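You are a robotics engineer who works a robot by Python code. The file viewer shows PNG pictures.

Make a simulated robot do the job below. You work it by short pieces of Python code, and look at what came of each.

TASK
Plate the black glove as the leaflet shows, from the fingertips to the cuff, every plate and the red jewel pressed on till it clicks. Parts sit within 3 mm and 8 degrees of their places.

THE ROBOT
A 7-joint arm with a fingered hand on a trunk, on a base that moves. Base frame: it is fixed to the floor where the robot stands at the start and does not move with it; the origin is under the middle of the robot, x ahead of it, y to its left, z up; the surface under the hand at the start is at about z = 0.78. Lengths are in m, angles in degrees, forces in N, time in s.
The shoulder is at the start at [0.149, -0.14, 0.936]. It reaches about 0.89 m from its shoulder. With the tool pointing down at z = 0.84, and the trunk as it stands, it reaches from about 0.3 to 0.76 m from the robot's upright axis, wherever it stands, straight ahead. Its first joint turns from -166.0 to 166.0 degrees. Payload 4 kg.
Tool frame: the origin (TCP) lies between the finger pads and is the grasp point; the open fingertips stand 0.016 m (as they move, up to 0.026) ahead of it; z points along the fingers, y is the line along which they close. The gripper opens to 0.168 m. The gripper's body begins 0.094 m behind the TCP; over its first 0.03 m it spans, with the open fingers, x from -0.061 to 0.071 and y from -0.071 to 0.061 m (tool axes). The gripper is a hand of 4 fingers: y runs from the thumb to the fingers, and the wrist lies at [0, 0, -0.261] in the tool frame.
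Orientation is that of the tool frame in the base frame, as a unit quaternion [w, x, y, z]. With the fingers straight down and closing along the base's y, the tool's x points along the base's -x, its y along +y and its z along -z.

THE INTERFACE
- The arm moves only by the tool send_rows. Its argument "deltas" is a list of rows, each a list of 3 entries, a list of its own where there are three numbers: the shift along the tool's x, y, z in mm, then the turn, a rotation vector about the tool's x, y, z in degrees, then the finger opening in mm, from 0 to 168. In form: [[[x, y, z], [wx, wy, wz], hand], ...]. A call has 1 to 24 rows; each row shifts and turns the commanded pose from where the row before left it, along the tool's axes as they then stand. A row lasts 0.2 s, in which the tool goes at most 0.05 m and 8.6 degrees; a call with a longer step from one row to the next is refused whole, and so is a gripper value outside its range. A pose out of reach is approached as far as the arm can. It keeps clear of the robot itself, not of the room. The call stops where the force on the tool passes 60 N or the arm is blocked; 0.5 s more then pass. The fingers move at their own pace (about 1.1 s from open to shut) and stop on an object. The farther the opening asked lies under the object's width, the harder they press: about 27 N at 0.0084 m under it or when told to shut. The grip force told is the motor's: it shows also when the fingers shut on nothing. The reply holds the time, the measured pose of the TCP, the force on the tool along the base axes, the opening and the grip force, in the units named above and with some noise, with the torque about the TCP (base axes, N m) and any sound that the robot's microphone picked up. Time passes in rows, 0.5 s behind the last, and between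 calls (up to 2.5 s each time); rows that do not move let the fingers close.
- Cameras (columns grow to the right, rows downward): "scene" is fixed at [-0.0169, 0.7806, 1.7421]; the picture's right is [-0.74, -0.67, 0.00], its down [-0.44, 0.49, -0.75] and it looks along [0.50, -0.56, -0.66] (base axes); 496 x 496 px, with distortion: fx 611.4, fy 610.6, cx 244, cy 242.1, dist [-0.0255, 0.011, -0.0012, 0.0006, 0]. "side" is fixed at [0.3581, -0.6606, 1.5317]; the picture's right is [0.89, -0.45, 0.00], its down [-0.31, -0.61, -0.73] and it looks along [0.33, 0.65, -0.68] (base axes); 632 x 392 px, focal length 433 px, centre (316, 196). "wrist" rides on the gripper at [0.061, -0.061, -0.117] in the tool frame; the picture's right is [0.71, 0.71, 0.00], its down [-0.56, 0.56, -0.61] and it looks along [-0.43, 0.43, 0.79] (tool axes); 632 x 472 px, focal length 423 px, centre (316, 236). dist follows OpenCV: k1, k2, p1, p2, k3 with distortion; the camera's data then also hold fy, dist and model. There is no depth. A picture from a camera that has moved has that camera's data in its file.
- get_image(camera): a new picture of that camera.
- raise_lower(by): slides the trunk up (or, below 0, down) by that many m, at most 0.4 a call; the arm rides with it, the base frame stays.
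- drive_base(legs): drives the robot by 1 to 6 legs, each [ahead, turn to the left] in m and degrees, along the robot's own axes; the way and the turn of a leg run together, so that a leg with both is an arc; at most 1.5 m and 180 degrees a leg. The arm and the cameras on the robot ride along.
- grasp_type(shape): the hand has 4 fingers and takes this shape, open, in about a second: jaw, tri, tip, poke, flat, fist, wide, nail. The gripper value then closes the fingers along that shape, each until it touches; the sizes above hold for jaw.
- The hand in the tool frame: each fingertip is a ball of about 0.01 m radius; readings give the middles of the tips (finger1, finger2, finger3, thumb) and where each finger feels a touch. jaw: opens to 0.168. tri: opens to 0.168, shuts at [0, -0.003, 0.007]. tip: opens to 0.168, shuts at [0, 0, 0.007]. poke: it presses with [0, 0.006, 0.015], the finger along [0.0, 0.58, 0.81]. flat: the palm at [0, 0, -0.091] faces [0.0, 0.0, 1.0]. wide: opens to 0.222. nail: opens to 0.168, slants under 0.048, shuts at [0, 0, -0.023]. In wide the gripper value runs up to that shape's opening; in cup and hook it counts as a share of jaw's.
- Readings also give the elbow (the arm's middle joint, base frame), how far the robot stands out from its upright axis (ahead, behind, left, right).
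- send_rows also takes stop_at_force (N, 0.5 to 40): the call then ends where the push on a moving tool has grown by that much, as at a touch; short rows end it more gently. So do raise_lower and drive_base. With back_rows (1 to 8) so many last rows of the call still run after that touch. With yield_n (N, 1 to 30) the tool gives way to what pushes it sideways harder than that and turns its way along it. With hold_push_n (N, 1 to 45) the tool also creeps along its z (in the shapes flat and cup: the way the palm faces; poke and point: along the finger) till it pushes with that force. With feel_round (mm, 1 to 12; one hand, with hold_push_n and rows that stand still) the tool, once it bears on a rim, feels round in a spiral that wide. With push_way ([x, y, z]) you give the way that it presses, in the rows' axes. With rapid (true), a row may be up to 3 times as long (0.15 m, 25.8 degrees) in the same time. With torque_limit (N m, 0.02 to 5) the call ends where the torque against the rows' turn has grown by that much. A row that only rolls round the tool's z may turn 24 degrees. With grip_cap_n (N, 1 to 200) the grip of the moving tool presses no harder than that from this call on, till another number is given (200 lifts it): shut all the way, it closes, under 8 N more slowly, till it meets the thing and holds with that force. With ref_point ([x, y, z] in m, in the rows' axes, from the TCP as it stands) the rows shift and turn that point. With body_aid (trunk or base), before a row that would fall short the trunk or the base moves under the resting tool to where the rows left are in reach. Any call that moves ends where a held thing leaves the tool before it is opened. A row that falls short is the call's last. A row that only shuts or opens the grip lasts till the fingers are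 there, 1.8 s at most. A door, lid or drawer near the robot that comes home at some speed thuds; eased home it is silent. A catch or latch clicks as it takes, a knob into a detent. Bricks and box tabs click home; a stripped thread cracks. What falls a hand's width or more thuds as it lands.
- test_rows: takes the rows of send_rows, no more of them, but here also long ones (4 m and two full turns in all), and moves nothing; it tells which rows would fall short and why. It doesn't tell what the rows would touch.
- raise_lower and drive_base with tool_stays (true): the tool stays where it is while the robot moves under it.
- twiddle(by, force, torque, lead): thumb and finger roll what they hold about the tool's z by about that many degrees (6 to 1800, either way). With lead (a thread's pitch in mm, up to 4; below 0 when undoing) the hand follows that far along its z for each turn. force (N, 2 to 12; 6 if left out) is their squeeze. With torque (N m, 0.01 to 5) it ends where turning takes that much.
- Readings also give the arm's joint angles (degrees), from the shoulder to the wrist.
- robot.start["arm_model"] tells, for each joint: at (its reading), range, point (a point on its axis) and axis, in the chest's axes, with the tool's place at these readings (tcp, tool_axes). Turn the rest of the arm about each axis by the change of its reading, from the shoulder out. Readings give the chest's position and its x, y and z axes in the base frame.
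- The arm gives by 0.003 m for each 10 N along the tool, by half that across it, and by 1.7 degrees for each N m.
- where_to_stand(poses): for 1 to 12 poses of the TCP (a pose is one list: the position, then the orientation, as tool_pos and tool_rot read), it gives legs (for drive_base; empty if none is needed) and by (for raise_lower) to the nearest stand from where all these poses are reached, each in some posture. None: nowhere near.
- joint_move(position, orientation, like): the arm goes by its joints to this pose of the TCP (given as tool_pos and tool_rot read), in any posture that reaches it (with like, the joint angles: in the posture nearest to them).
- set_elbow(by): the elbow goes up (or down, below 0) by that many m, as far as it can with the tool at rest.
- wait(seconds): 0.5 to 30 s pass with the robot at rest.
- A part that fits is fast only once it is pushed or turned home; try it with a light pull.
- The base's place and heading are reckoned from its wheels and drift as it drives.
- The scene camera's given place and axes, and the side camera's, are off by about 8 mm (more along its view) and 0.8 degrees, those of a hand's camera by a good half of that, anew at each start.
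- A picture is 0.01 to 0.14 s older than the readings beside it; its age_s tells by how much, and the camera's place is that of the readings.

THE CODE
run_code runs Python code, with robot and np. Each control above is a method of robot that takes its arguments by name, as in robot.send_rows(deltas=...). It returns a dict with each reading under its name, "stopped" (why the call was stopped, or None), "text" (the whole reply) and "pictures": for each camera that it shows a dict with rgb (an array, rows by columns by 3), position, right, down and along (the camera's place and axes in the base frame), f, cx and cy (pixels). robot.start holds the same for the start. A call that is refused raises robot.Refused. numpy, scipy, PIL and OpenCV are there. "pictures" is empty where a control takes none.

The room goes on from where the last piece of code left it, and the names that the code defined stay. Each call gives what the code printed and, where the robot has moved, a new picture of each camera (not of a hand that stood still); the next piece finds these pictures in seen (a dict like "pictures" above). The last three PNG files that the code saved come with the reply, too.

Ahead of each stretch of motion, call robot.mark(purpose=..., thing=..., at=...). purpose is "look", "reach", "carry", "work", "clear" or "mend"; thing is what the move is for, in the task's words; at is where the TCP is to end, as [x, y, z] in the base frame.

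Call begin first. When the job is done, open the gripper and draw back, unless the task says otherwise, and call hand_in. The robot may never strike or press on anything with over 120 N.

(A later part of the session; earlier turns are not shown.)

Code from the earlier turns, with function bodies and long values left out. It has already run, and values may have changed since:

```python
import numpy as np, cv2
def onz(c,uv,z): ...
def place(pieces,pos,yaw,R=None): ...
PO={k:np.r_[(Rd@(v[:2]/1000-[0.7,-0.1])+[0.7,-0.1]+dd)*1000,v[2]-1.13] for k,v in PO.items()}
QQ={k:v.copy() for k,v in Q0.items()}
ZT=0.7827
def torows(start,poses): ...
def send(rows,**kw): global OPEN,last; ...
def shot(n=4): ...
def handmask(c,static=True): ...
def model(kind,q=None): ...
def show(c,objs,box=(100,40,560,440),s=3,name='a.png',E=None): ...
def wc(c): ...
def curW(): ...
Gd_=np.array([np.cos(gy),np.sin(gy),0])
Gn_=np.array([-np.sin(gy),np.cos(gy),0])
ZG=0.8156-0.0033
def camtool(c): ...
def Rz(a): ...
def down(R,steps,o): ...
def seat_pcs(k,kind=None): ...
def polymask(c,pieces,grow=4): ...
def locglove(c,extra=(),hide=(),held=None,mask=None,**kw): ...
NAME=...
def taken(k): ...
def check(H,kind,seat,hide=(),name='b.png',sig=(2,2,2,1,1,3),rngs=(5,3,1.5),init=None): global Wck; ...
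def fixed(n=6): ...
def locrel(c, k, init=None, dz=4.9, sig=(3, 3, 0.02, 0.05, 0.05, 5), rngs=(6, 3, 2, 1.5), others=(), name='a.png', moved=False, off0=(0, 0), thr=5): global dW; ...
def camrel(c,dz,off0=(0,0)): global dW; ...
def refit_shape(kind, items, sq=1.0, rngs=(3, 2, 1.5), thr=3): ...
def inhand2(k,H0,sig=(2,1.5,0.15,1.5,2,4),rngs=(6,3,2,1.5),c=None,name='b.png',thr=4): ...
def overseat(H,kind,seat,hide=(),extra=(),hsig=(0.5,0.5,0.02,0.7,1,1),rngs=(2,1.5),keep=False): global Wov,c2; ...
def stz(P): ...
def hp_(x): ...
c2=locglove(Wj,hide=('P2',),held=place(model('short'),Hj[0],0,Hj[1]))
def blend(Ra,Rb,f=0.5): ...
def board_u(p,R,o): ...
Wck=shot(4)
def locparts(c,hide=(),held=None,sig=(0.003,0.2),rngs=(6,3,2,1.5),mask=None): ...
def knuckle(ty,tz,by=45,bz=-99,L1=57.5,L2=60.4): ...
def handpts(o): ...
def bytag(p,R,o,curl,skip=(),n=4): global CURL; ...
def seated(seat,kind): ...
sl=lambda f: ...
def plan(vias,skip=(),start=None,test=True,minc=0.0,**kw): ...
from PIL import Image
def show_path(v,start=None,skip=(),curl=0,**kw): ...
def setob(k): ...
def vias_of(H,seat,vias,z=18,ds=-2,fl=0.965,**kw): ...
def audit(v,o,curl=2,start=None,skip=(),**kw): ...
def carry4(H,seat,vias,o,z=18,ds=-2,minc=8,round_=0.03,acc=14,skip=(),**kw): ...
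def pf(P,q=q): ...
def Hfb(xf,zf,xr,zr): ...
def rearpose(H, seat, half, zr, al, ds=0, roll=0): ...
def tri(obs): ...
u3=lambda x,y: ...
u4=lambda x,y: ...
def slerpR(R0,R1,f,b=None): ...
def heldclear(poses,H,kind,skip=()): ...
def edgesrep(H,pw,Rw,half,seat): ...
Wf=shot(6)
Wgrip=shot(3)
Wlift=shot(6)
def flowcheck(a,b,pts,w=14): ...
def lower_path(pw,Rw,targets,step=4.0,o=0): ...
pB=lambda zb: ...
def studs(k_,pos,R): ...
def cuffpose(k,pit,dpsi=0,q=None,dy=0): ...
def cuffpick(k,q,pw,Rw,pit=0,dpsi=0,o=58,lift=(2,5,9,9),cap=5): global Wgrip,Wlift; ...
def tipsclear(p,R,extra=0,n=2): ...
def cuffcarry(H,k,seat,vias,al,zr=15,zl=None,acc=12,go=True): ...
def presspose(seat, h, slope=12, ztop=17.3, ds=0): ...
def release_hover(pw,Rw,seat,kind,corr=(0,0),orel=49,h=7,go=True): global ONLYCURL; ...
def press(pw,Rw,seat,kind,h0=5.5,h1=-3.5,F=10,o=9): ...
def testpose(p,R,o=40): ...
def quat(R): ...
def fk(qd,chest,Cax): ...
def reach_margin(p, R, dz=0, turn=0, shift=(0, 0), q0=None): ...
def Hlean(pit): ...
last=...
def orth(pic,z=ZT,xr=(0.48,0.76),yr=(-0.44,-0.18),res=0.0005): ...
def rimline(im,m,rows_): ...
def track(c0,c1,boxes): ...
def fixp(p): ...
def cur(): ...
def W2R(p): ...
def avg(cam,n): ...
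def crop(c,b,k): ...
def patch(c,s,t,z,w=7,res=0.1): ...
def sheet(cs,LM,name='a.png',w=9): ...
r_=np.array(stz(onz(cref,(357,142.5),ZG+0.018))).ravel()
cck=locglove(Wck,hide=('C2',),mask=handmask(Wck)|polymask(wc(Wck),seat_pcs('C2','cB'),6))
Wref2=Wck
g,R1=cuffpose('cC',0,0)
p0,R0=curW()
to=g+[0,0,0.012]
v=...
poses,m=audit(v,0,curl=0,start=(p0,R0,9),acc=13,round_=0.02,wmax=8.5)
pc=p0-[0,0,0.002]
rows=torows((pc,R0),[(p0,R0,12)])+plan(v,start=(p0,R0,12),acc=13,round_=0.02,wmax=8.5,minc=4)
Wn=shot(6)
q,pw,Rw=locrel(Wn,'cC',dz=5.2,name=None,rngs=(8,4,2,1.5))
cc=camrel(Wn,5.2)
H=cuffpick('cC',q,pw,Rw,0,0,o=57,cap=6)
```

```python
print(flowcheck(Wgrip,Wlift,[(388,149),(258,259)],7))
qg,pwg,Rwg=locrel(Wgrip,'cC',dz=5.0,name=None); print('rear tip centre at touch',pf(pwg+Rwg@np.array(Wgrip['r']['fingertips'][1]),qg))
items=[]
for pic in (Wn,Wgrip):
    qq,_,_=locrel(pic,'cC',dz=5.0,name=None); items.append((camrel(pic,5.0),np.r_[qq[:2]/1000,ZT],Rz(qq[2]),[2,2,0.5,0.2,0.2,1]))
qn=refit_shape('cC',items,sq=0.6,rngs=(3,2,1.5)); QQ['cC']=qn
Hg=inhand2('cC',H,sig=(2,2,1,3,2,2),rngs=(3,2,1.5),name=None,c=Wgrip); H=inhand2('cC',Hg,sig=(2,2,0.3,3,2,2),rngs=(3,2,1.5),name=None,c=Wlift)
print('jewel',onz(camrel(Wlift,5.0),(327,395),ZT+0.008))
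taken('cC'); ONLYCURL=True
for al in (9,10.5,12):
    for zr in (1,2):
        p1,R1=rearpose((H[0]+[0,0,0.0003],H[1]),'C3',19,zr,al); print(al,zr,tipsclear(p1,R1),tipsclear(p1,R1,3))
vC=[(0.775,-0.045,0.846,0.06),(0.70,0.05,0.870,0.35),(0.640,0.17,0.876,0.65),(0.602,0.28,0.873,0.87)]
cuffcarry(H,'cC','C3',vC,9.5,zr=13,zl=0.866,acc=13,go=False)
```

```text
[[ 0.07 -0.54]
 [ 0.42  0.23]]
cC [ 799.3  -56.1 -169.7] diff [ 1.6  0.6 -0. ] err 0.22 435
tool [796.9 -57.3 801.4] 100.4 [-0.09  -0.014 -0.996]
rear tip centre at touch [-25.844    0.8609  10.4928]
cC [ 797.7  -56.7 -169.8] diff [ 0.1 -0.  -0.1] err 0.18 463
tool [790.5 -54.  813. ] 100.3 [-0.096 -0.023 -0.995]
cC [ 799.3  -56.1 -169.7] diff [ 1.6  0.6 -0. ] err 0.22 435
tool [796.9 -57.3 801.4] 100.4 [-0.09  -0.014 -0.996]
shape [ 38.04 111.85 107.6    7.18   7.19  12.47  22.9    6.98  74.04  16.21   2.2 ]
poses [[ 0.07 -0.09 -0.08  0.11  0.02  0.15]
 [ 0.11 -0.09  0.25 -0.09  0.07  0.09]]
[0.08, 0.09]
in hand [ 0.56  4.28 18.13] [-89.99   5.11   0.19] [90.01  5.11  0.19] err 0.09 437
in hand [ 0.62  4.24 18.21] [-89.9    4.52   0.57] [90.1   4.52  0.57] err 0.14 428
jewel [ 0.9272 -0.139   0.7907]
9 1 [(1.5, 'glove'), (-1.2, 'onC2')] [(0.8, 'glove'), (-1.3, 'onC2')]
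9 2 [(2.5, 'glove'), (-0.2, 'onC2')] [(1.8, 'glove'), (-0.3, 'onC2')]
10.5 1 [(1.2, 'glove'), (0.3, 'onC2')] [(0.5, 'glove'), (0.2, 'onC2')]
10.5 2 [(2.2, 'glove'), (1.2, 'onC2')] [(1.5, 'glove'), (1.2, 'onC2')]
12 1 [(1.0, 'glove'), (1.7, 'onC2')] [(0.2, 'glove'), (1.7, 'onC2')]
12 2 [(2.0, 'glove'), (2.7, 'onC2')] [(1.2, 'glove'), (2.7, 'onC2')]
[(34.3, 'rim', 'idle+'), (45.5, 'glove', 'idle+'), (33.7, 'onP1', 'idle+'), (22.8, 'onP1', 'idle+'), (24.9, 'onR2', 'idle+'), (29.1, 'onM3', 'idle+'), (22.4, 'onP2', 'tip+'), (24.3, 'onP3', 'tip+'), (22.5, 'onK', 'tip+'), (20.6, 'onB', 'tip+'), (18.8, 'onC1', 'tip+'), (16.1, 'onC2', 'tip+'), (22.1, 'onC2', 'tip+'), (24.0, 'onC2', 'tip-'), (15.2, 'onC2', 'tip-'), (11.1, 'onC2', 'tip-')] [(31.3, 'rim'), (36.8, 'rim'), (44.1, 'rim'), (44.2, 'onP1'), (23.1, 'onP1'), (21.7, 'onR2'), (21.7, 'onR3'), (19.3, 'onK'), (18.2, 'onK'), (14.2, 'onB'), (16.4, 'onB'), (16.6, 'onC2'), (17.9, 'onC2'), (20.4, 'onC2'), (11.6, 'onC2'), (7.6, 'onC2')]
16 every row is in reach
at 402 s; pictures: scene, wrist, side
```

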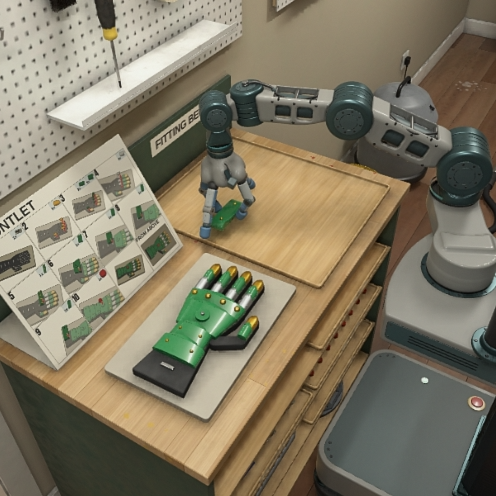

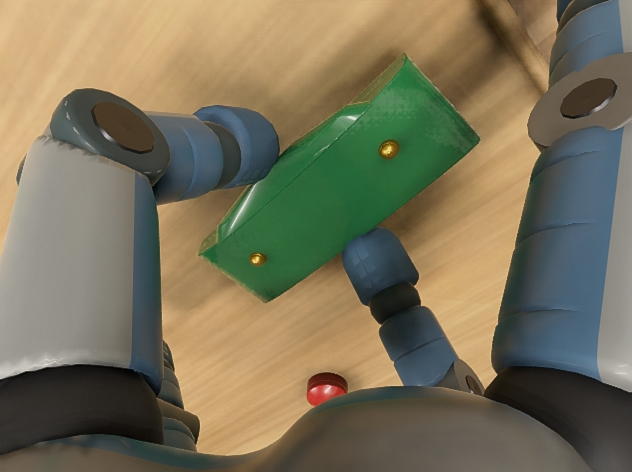

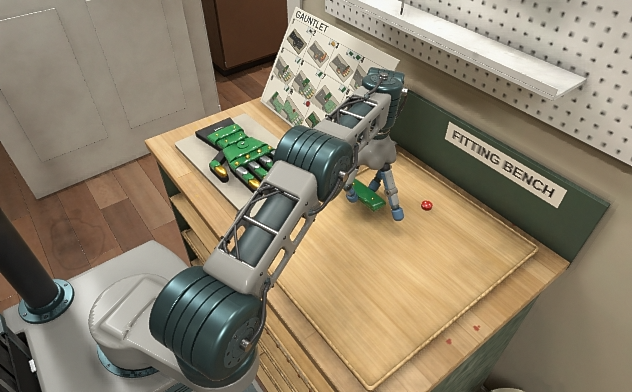

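```python
cuffcarry(H,'cC','C3',vC,9.5,zr=13,zl=0.866,acc=13)
cref2=locglove(Wref2,hide=('C2',),mask=handmask(Wref2)|polymask(wc(Wref2),seat_pcs('C2','cB'),6))
if not last['stopped']:
    H2,pw,Rw=overseat(H,'cC','C3',hsig=(0.7,0.7,0.05,0.7,1,1.5)); edgesrep(H2,pw,Rw,19,'C3'); edgesrep(H,pw,Rw,19,'C3')
    cr=[np.array(stz(onz(cck,px,ZG))).ravel() for px in ((150+1238/3.2,30+566/3.2),(150+618/3.2,30+957/3.2))]; print(cr)
    LM2=[(r_[0],r_[1],18),(-130.6,-28.5,18),(-152,-47.8,6),(-172.1,-12.5,4.4),(cr[0][0],cr[0][1],0),(cr[1][0],cr[1][1],0)]
    sheet([cref2,cck,c2],LM2)
```

```text
[(34.3, 'rim', 'idle+'), (45.5, 'glove', 'idle+'), (33.7, 'onP1', 'idle+'), (22.8, 'onP1', 'idle+'), (24.9, 'onR2', 'idle+'), (29.1, 'onM3', 'idle+'), (22.4, 'onP2', 'tip+'), (24.3, 'onP3', 'tip+'), (22.5, 'onK', 'tip+'), (20.6, 'onB', 'tip+'), (18.8, 'onC1', 'tip+'), (16.1, 'onC2', 'tip+'), (22.1, 'onC2', 'tip+'), (24.0, 'onC2', 'tip-'), (15.2, 'onC2', 'tip-'), (11.1, 'onC2', 'tip-')] [(31.3, 'rim'), (36.8, 'rim'), (44.1, 'rim'), (44.2, 'onP1'), (23.1, 'onP1'), (21.7, 'onR2'), (21.7, 'onR3'), (19.3, 'onK'), (18.2, 'onK'), (14.2, 'onB'), (16.4, 'onB'), (16.6, 'onC2'), (17.9, 'onC2'), (20.4, 'onC2'), (11.6, 'onC2'), (7.6, 'onC2')]
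16 every row is in reach
t 405.5 pos [583.  352.2 854.5] psi 191.5 z [ 0.036 -0.236 -0.971] F [-0.2, -0.5, -0.1] w 42.8 gf 5.9 q [-31.6, -27.0, 71.0, 17.6, -28.7, 105.0, -5.9] stop None {'touch': [None, [0.0008, 0.0217, 0.0067], None, [-0.0003, -0.0234, 0.0051]], "joints allow a turn about the tool's z of": [180.0, -170.0], 'stops so far': '1, the hardest at 71 N'}
[[0.0975, 0.0003, 0.0049], [-0.0002, 0.029, 0.0056], [-0.1094, 0.0002, -0.0001], [-0.0006, -0.0299, 0.0057]]
located: shift [ 1.27 -0.27 -2.47] [-0.   -0.    0.18] n 106 med 0.79
in hand moved [-0.18  0.37  0.02  0.08  0.38  0.18] 0.16 [ 0.25  4.42 18.17]
located: shift [-1.14 -0.9  -0.22] [ 0.   -0.    0.12] n 89 med 0.38
C3 s,t,z [-1.72 -2.62 17.77] yaw,pitch,roll [ 0.34 -8.78 -0.07]
dW [1.3 0.2 5.7]
rear [[-1.5 -2.7 14.9]]  front [[-1.9 -2.5 20.7]]  
rear [[-1.3 -3.  14.8]]  front [[-1.8 -2.9 20.8]]  
[array([-204.9,  -56.6,    0. ]), array([-205.8,   55.3,    0. ])]
at 406 s; pictures: scene, wrist, side, b.png, a.png
```

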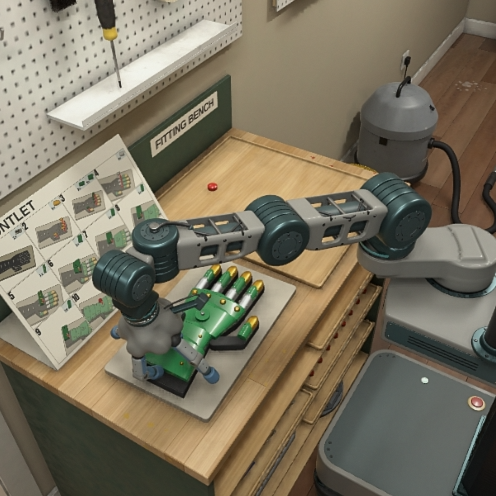

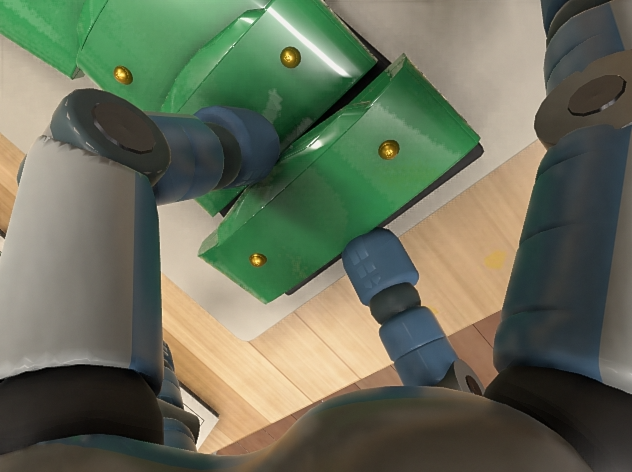

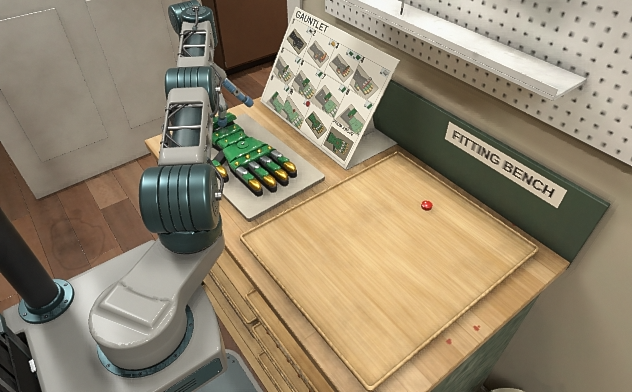

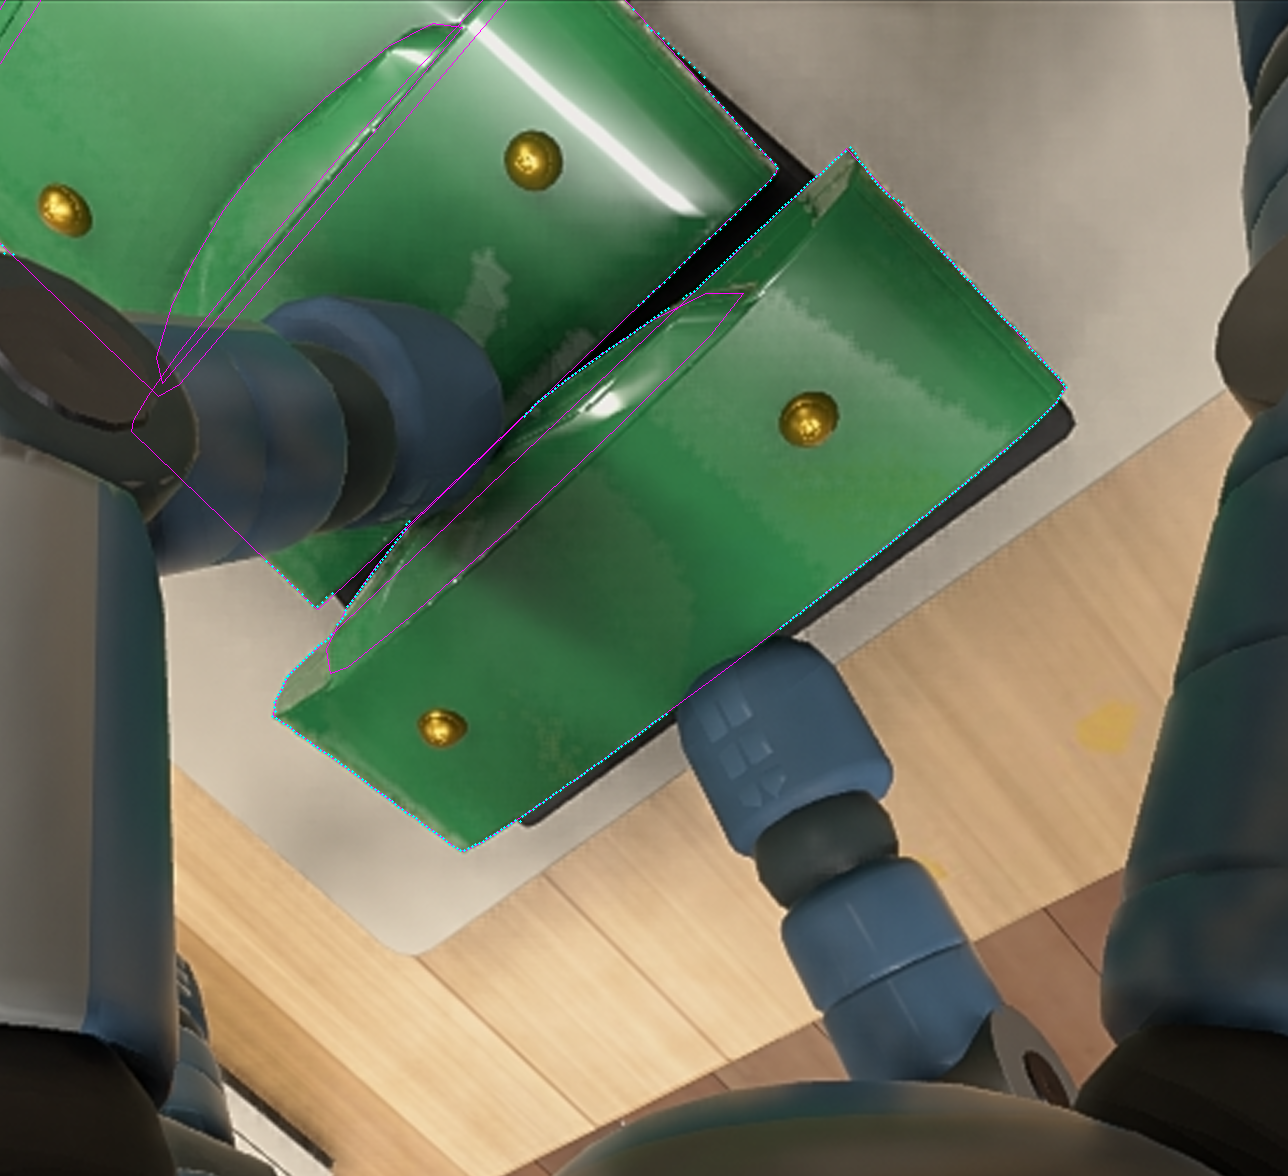

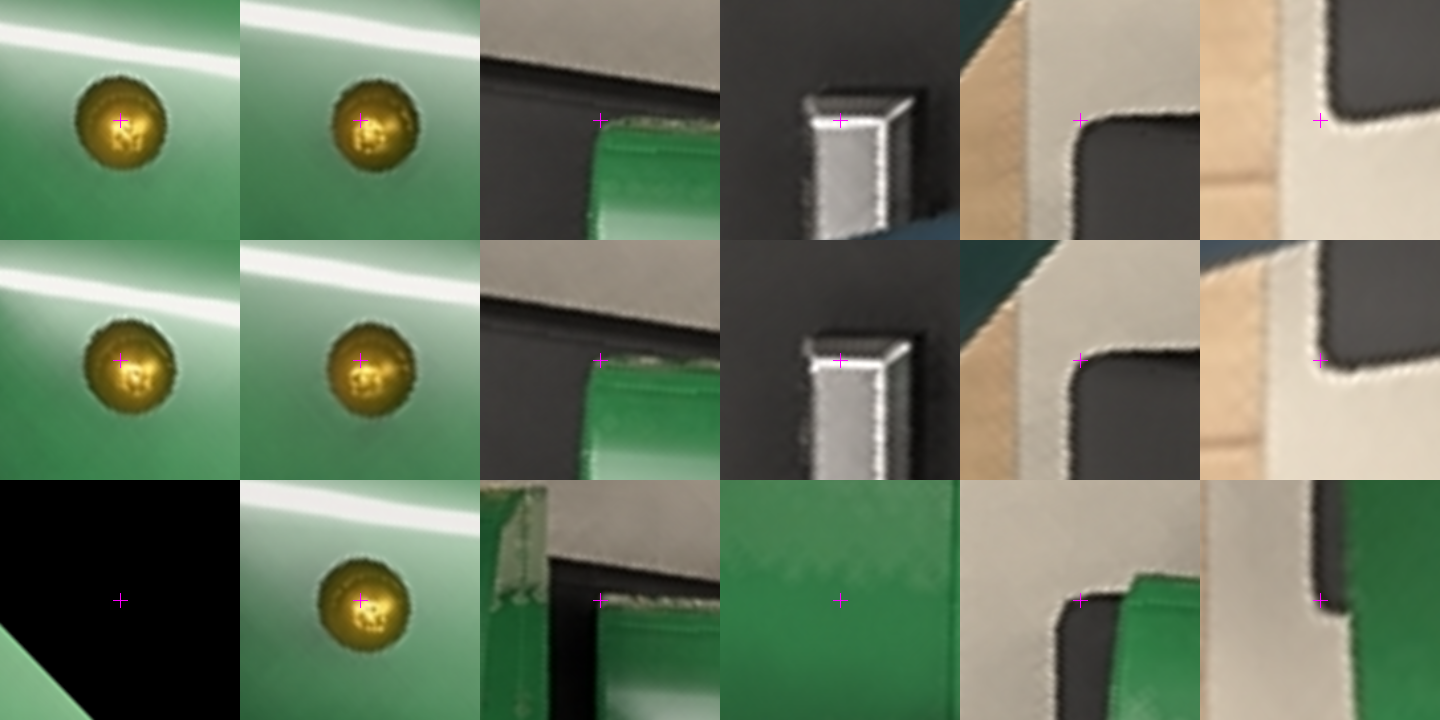

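```python
H=((H[0]+H2[0])/2,blend(H[1],H2[1],0.5)); pw=pw+(0.25*Gd_+0.1*Gn_)/1000; edgesrep(H,pw,Rw,19,'C3')
T_=[rearpose(H,'C3',19,7,9.8,ds=-0.7),rearpose(H,'C3',19,2.0,10,ds=0.0)]
print(tipsclear(*T_[-1]),tipsclear(*T_[-1],3))
poses=lower_path(pw,Rw,T_,3.0); rows=torows((pw,Rw),poses); t=robot.test_rows(deltas=rows)['text'].split('\n')[0]; print(t); assert 'every row' in t
robot.mark(purpose='carry',thing=NAME['cC'],at=W2R(T_[-1][0]).tolist())
send(rows,stop_at_force=3); print(last['fingertips'])
_,pw,Rw=overseat(H,'cC','C3',hsig=(0.7,0.7,0.05,0.7,1,1.5),keep=True); edgesrep(H,pw,Rw,19,'C3'); print(tipsclear(pw,Rw))
sheet([cck,c2],LM2)
```

```text
rear [[-1.1 -2.8 14.8]]  front [[-1.6 -2.6 20.7]]  
[(1.9, 'glove'), (0.9, 'onC2')] [(1.2, 'glove'), (0.8, 'onC2')]
every row is in reach
t 406.9 pos [585.5 353.7 841.4] psi 191.4 z [ 0.039 -0.247 -0.968] F [-0.2, 0.4, -1.3] w 42.8 gf 6.4 q [-34.8, -22.4, 72.2, 17.6, -33.0, 104.7, -2.8] stop None {'touch': [None, [0.0003, 0.0216, 0.0076], None, [-0.0002, -0.0238, 0.005]], "joints allow a turn about the tool's z of": [180.0, -170.0], 'stops so far': '1, the hardest at 71 N'}
[[0.0975, 0.0003, 0.0049], [-0.0002, 0.029, 0.0056], [-0.1094, 0.0002, -0.0001], [-0.0006, -0.0299, 0.0057]]
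in hand moved [-0.11  0.26  0.01 -0.14  0.33  0.13] 0.14 [ 0.18  4.44 18.17]
located: shift [ 0.09 -0.94 -0.15] [ 0.11 -0.02  0.04] n 95 med 0.42
C3 s,t,z [-1.55 -0.74  4.95] yaw,pitch,roll [ 0.18 -9.75 -0.08]
dW [1.9 1.1 5.5]
rear [[-1.3 -0.8  1.7]]  front [[-1.8 -0.7  8.2]]  
[(1.7, 'glove'), (0.6, 'onC2')]
at 407 s; pictures: scene, wrist, side, b.png, a.png
```

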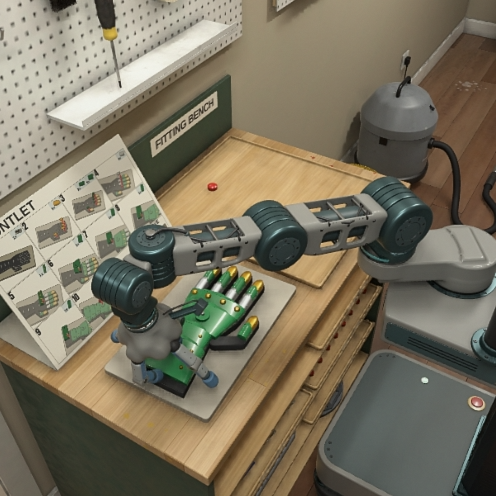

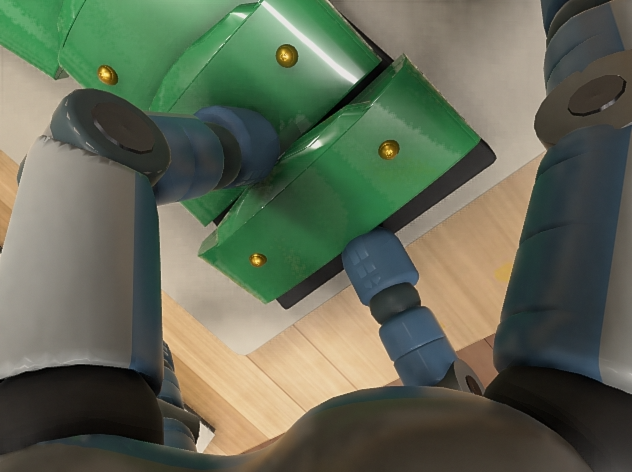

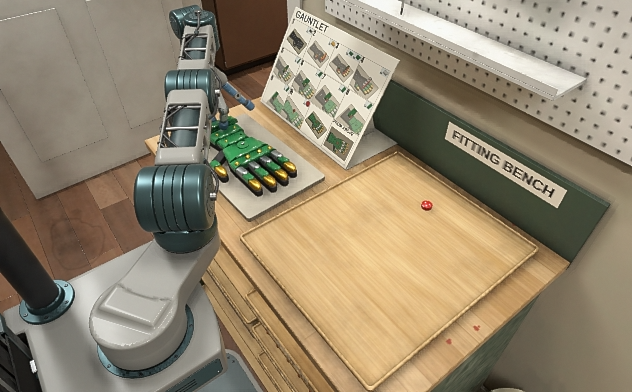

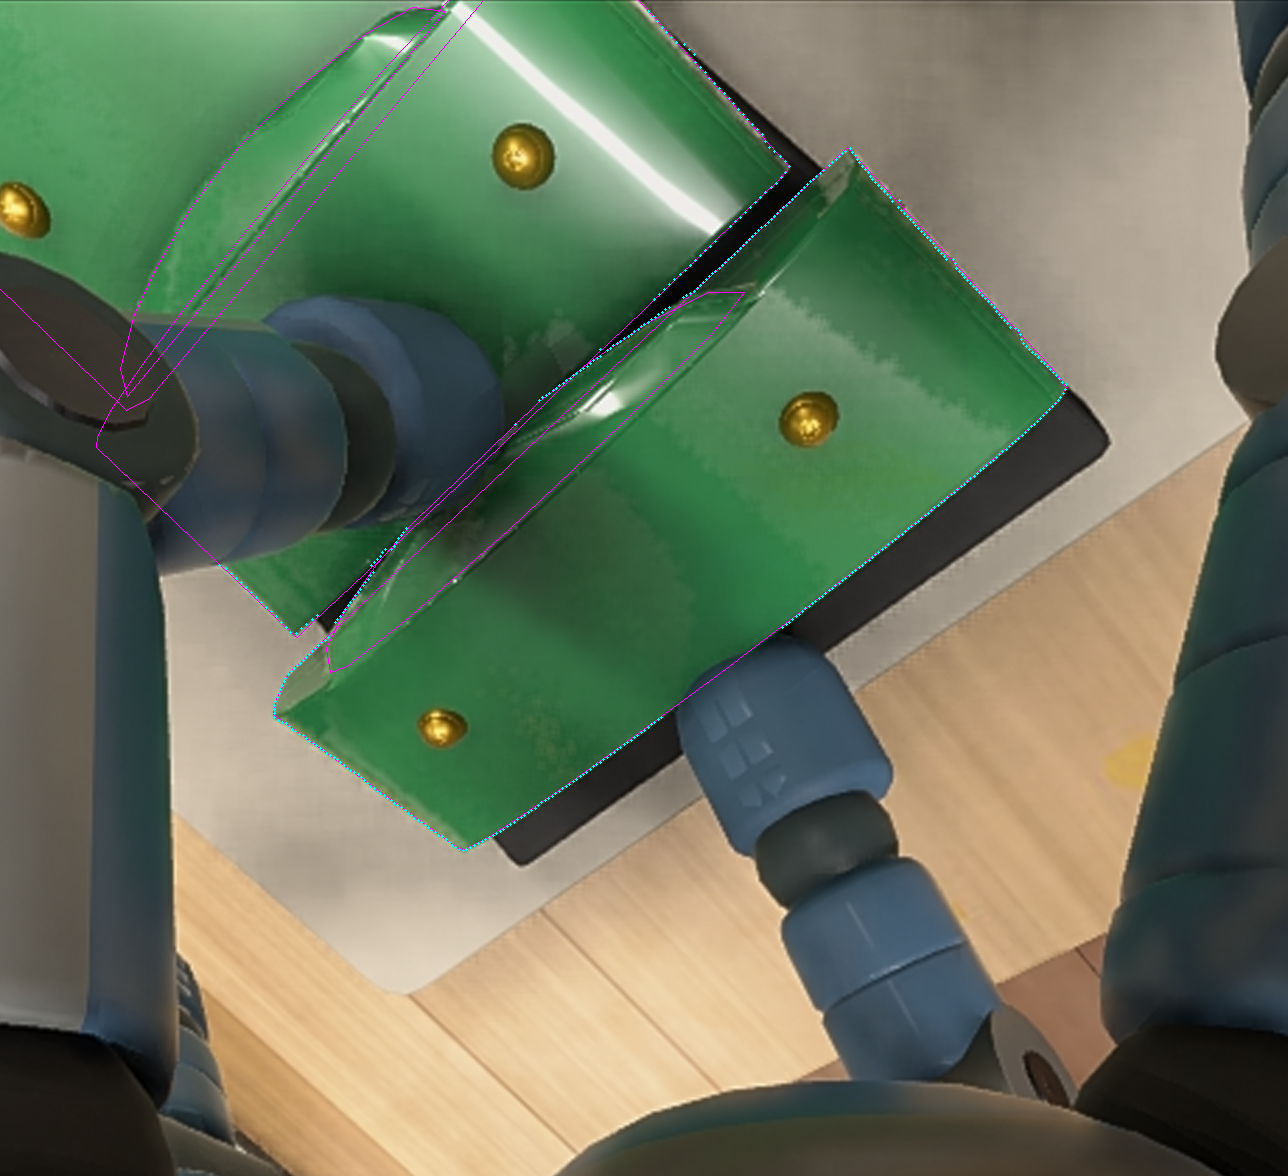

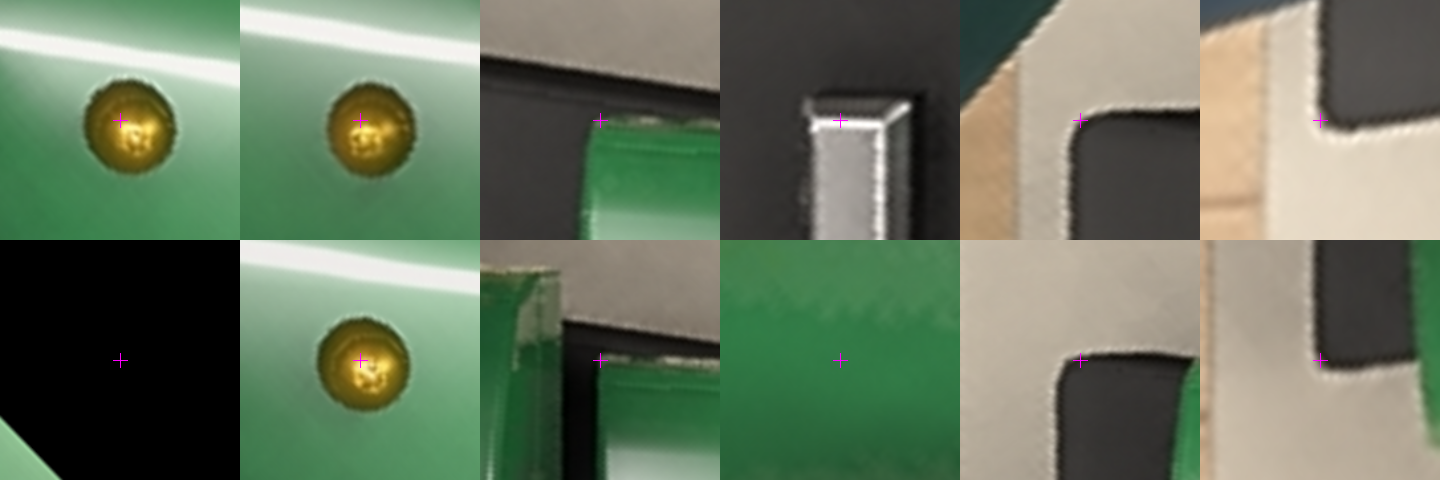

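```python
pw=pw+(0.2*Gd_)/1000
release_hover(pw,Rw,'C3','cC',corr=(1.1,0.6),h=8)
pw,Rw,a,b=check(None,'cC','C3')
```

```text
[[-172.7    0.5   23.6]] [(-0.5, 'tmp', 'tip-'), (0.0, 'onC2', 'tip-')]
[[-172.7    0.5   24.1]] [(-0.3, 'tmp', 'tip-'), (0.5, 'onC2', 'tip-')]
[[-172.7    0.5   27.6]] [(1.7, 'tmp', 'tip-'), (3.8, 'onC2', 'tip-')]
[[-174.     0.3   37.6]] [(7.9, 'tmp', 'tip+'), (13.4, 'onC2', 'tip-')]
[[-175.4   -0.    43.7]] [(9.0, 'tmp', 'tip-'), (19.3, 'onC2', 'tip-')]
[[-175.4   -0.    42.7]] [(6.5, 'tmp', 'tip-'), (18.6, 'onC2', 'tip-')]
[[-175.4   -0.    40.7]] [(4.6, 'tmp', 'tip-'), (16.7, 'onC2', 'tip-')]
every row is in reach
t 409.6 pos [584.6 355.4 858. ] psi 191.4 z [ 0.041 -0.214 -0.976] F [0.6, -0.5, 0.4] w 12.4 gf 5.5 q [-32.3, -25.3, 68.7, 20.5, -33.1, 103.3, -2.3] stop None {"joints allow a turn about the tool's z of": [180.0, -180.0], 'stops so far': '1, the hardest at 71 N'}
[[0.1243, 0.0003, -0.0125], [0.0003, 0.0164, 0.0067], [-0.1236, -0.0003, -0.0129], [-0.0007, -0.0145, 0.0076]]
located: shift [ 0.98 -2.11 -0.74] [ 0.    0.   -0.01] n 39 med 0.49
seen C3 s,t,z [1.65 1.22 0.39] yaw,pitch,roll [ 0.31 -0.61 -1.48]
at 410 s; pictures: scene, wrist, side, b.png
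```

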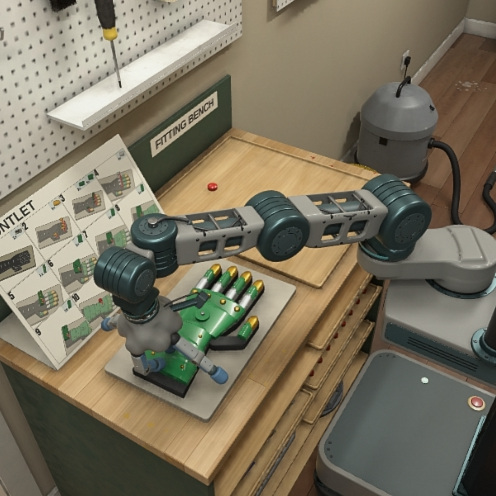

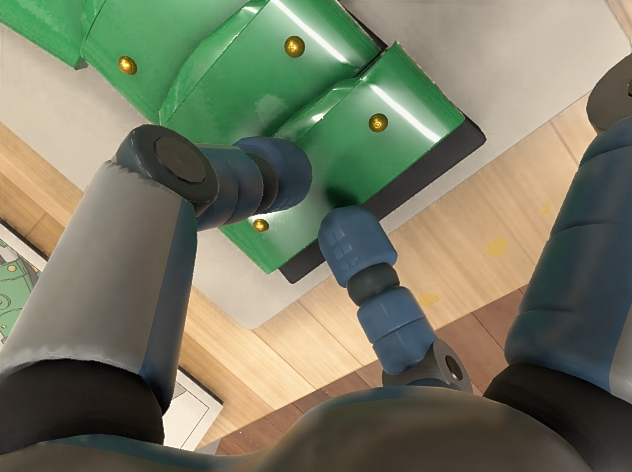

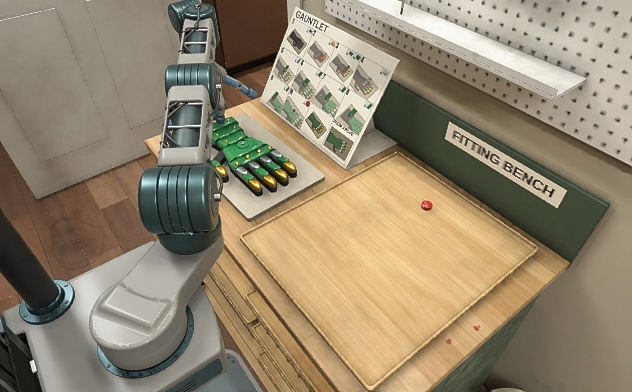

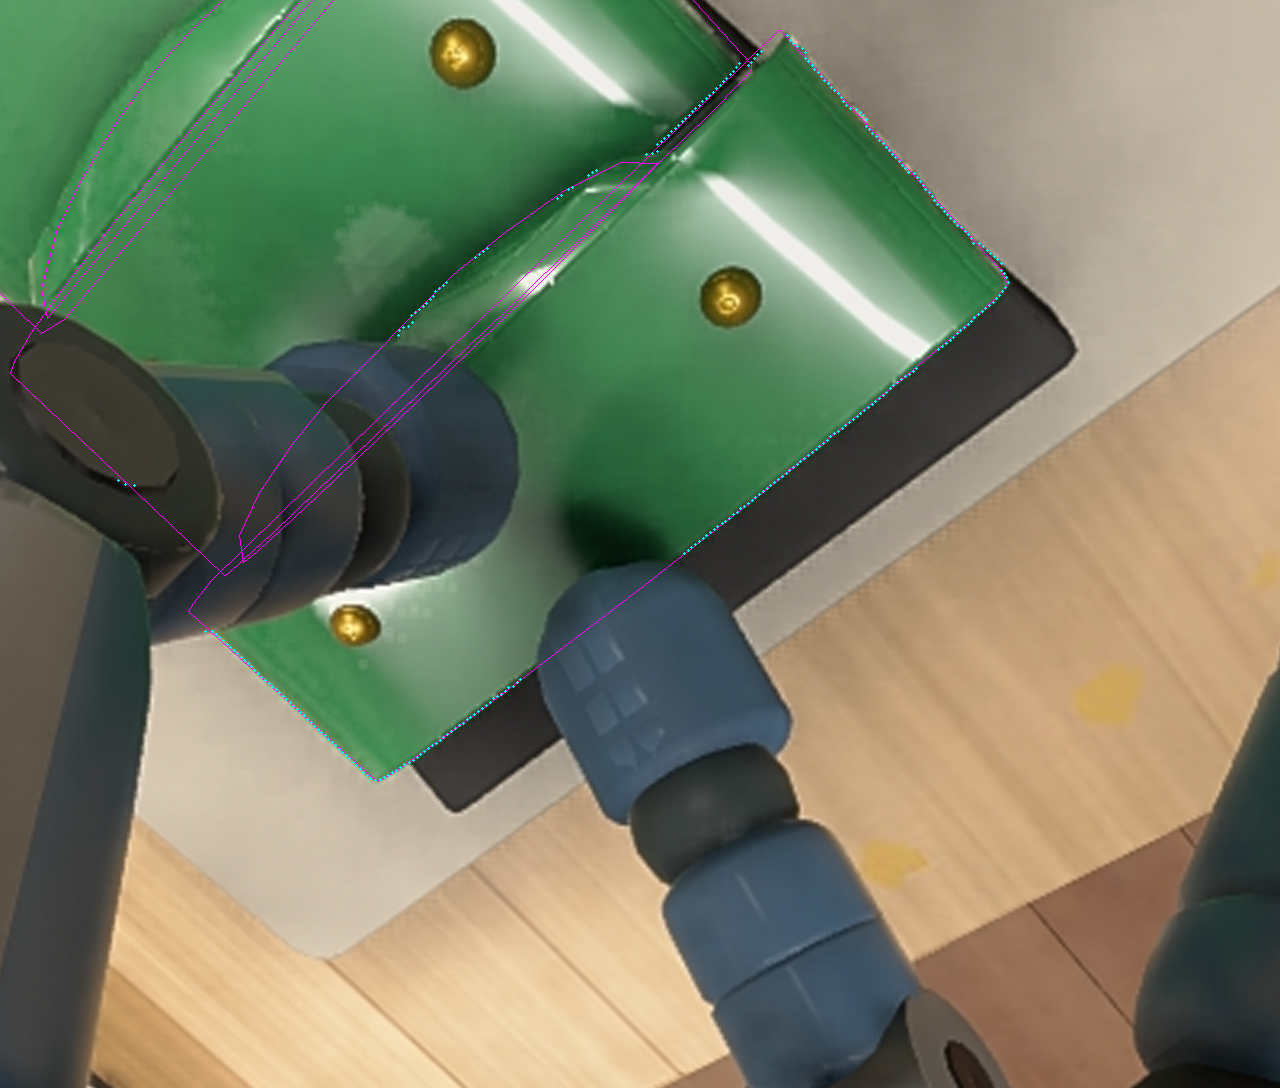

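```python
cck3=locglove(Wck,hide=('C3',),mask=handmask(Wck)|polymask(wc(Wck),seat_pcs('C3','cC'),6))
LM3=[(-130.6,-28.5,18),(-169.7,-33.3,18),(-169.7,33.3,18),(-153,-50,6),(cr[0][0],cr[0][1],0),(cr[1][0],cr[1][1],0)]
sheet([c2,cck3],LM3)
# rivets in the plate's own frame, from the picture with the plate in hand
ct=camtool(Wov)
for px in ((388.5,149.5),(258,260)):
    o_=np.array(ct['position']); d_v=onz(ct,px,0.05)-o_; ol=H[1].T@(o_-H[0]); dl=H[1].T@d_v; print(((ol+dl*(0.018-ol[2])/dl[2])*1000).round(1))
```

```text
located: shift [ 0.98 -2.11 -0.74] [ 0.    0.   -0.01] n 39 med 0.49
[  3.5 -33.1  18. ]
[ 2.9 31.8 18. ]
at 410 s; pictures: a.png
```

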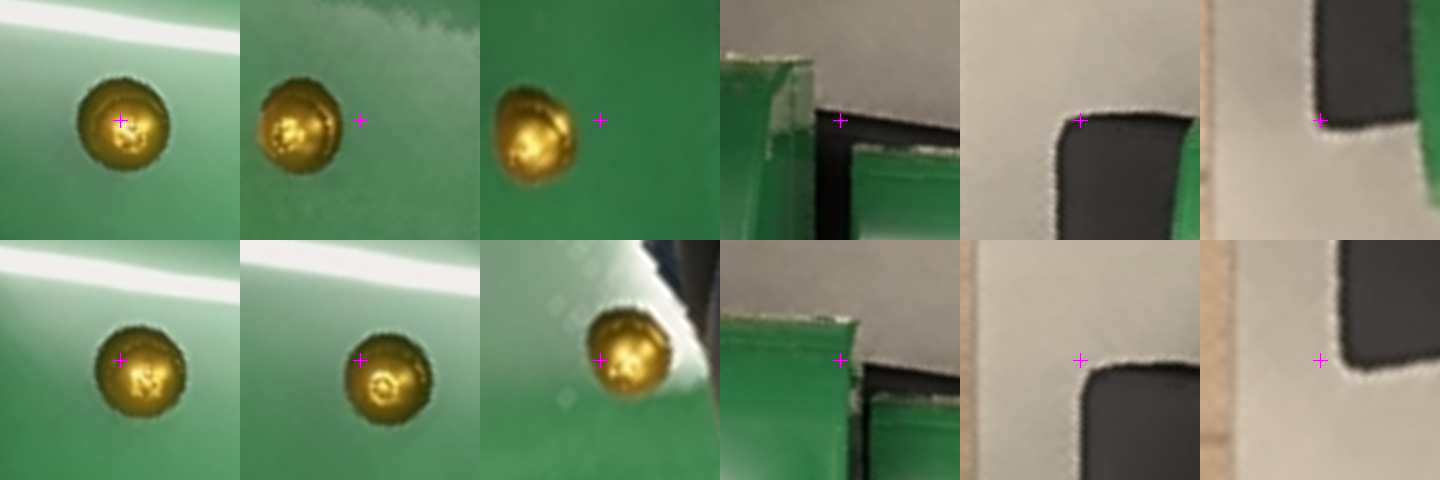

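```python
pw=pw-(1.4*Gd_+0.5*Gn_)/1000+[0,0,0.0005]
press(pw,Rw,'C3','cC',h0=5.0,h1=-3.5,F=9)
Wck=shot(4); cck4=locglove(Wck,hide=('C3',),mask=handmask(Wck)|polymask(wc(Wck),seat_pcs('C3','cC'),6)); sheet([cck3,cck4],LM3)
```

```text
t 411.6 pos [583.4 356.  848.3] psi 191.3 z [ 0.042 -0.204 -0.978] F [0.0, 0.1, 1.0] w 11.8 gf 6.0 q [-30.3, -27.6, 70.0, 19.8, -34.9, 102.1, 0.0] stop None {'touch': [None, None, None, [0.0006, -0.0075, 0.0114]], "joints allow a turn about the tool's z of": [180.0, -180.0], 'stops so far': '1, the hardest at 71 N'}
[[0.1019, -0.0002, 0.0034], [-0.0008, 0.0071, 0.0031], [-0.098, -0.0002, 0.0047], [-0.0001, -0.0098, 0.0032]]
located: shift [ 0.37 -0.23 -1.75] [-0.02  0.01  0.04] n 54 med 0.28
at 412 s; pictures: scene, wrist, side, a.png
```

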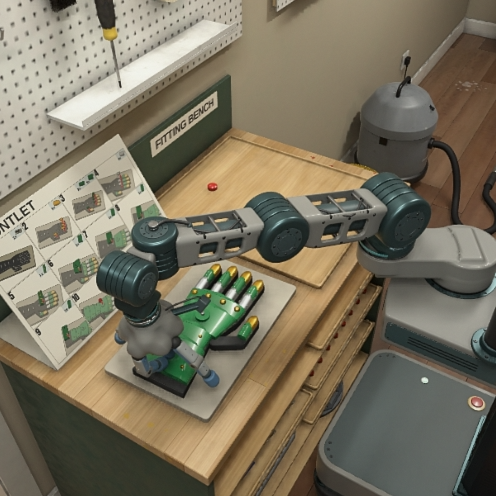

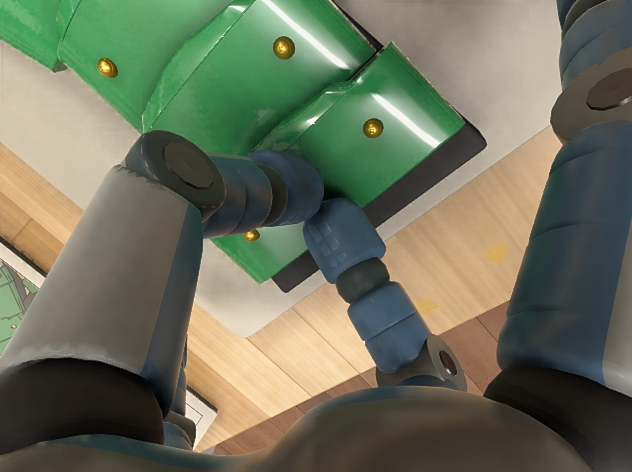

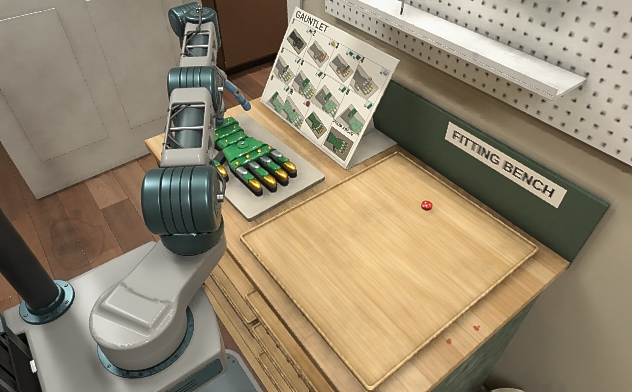

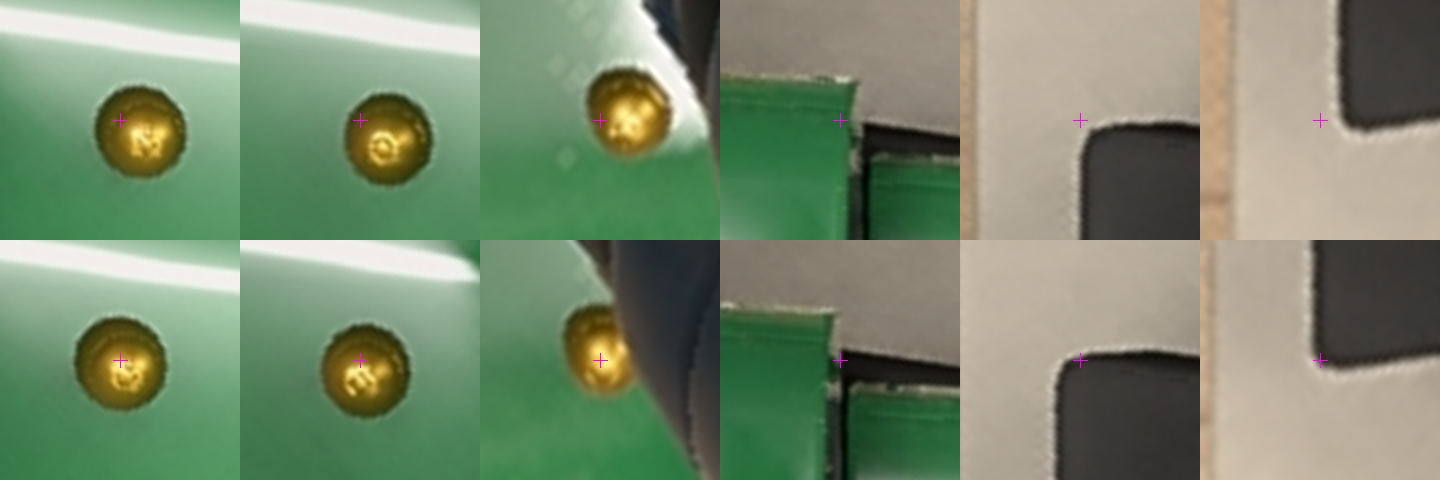

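```python
robot.mark(purpose='work',thing=NAME['cC'],at=(np.array(last['tool_pos'])-[0,0,0.002]).tolist())
send(down(cur()[1],[1.2,1.2,1.0,0.8],9),stop_at_force=9); print(last['fingertips'])
Wck=shot(4); cck5=locglove(Wck,hide=('C3',),mask=handmask(Wck)|polymask(wc(Wck),seat_pcs('C3','cC'),6)); sheet([cck4,cck5],LM3)
```

```text
t 412.6 pos [584.7 356.  847.9] psi 191.3 z [ 0.044 -0.203 -0.978] F [0.9, 0.6, 6.8] w 12.1 gf 6.1 q [-30.1, -28.0, 70.4, 19.4, -35.3, 102.1, 0.4] stop None {'touch': [None, None, None, [0.002, -0.0078, 0.0126]], "joints allow a turn about the tool's z of": [180.0, -180.0], 'heard': 'snap', 'stops so far': '1, the hardest at 71 N'}
[[0.0973, 0.0007, 0.0053], [-0.0008, 0.0071, 0.0031], [-0.098, -0.0002, 0.0047], [0.0003, -0.0098, 0.0033]]
located: shift [ 0.5  -0.97 -1.94] [ 0.05  0.01 -0.07] n 46 med 0.9
at 413 s; pictures: scene, wrist, side, a.png
```

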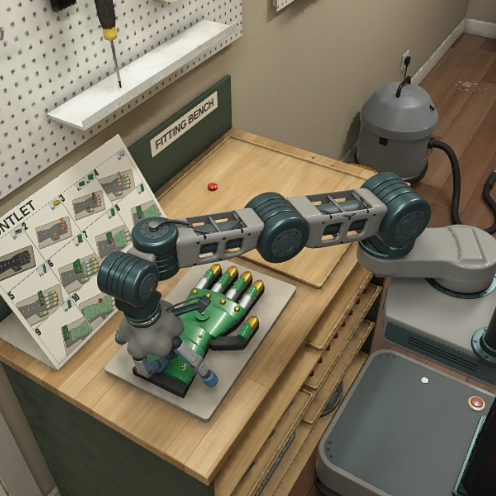

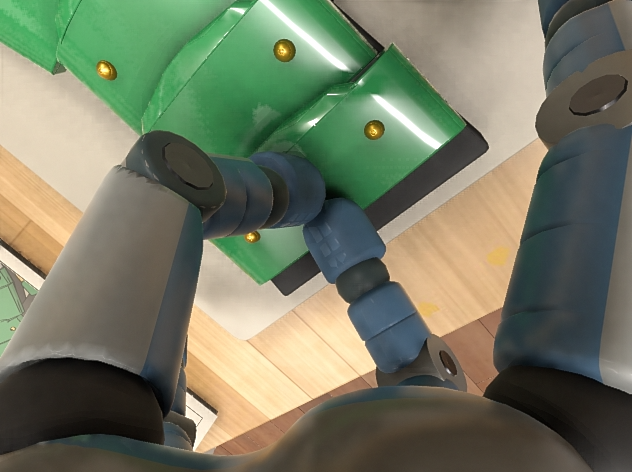

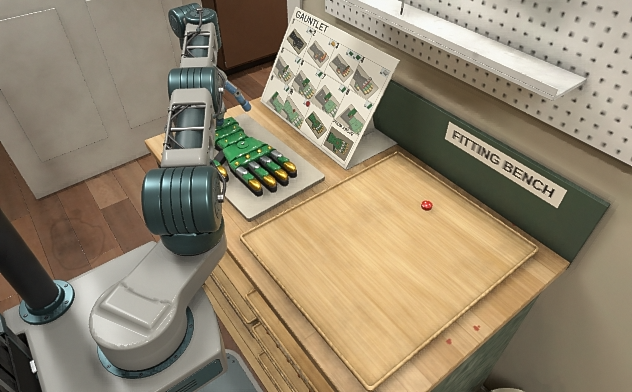

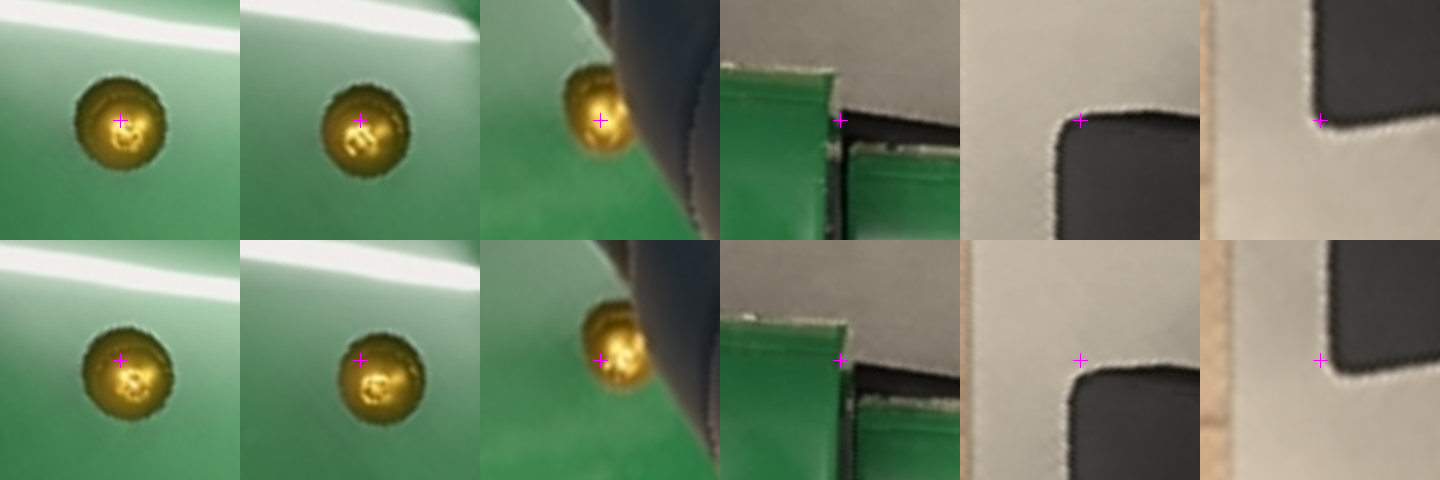

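```python
seated('C3','cC')
s_,d_=fixed(8)
ims=[crop(Wf,(430,255,500,325),7),crop(Wlift,(292,350,362,420),7),crop(d_,(412,190,442,220),16)[:480,:480],crop(s_,(197,172,227,202),16)[:480,:480]]
ims=[cv2.resize(i,(480,480)) for i in ims]
Image.fromarray(np.vstack([np.hstack(ims[:2]),np.hstack(ims[2:])])).save('a.png')
m_=model('jewel'); print([(np.asarray(p_).shape) for p_ in m_]); a_=np.asarray(m_[0])*1000; print(np.unique(np.c_[np.hypot(a_[:,0],a_[:,1]).round(1),a_[:,2].round(1)],axis=0))
cJ=wc(Wlift); P=np.array([0.925,-0.137,ZT]); dv=P-np.array(cJ['position']); print('view elev',np.degrees(np.arctan2(-dv[2],np.hypot(*dv[:2]))),np.linalg.norm(dv))
```

```text
[(144, 3)]
[[ 0.9 11. ]
 [ 4.6 10.9]
 [ 8.8 10.5]
 [11.6 10. ]
 [12.6  0. ]
 [12.6  9.3]]
view elev 36.78305847203828 0.2856804773675543
at 413 s; pictures: a.png
```

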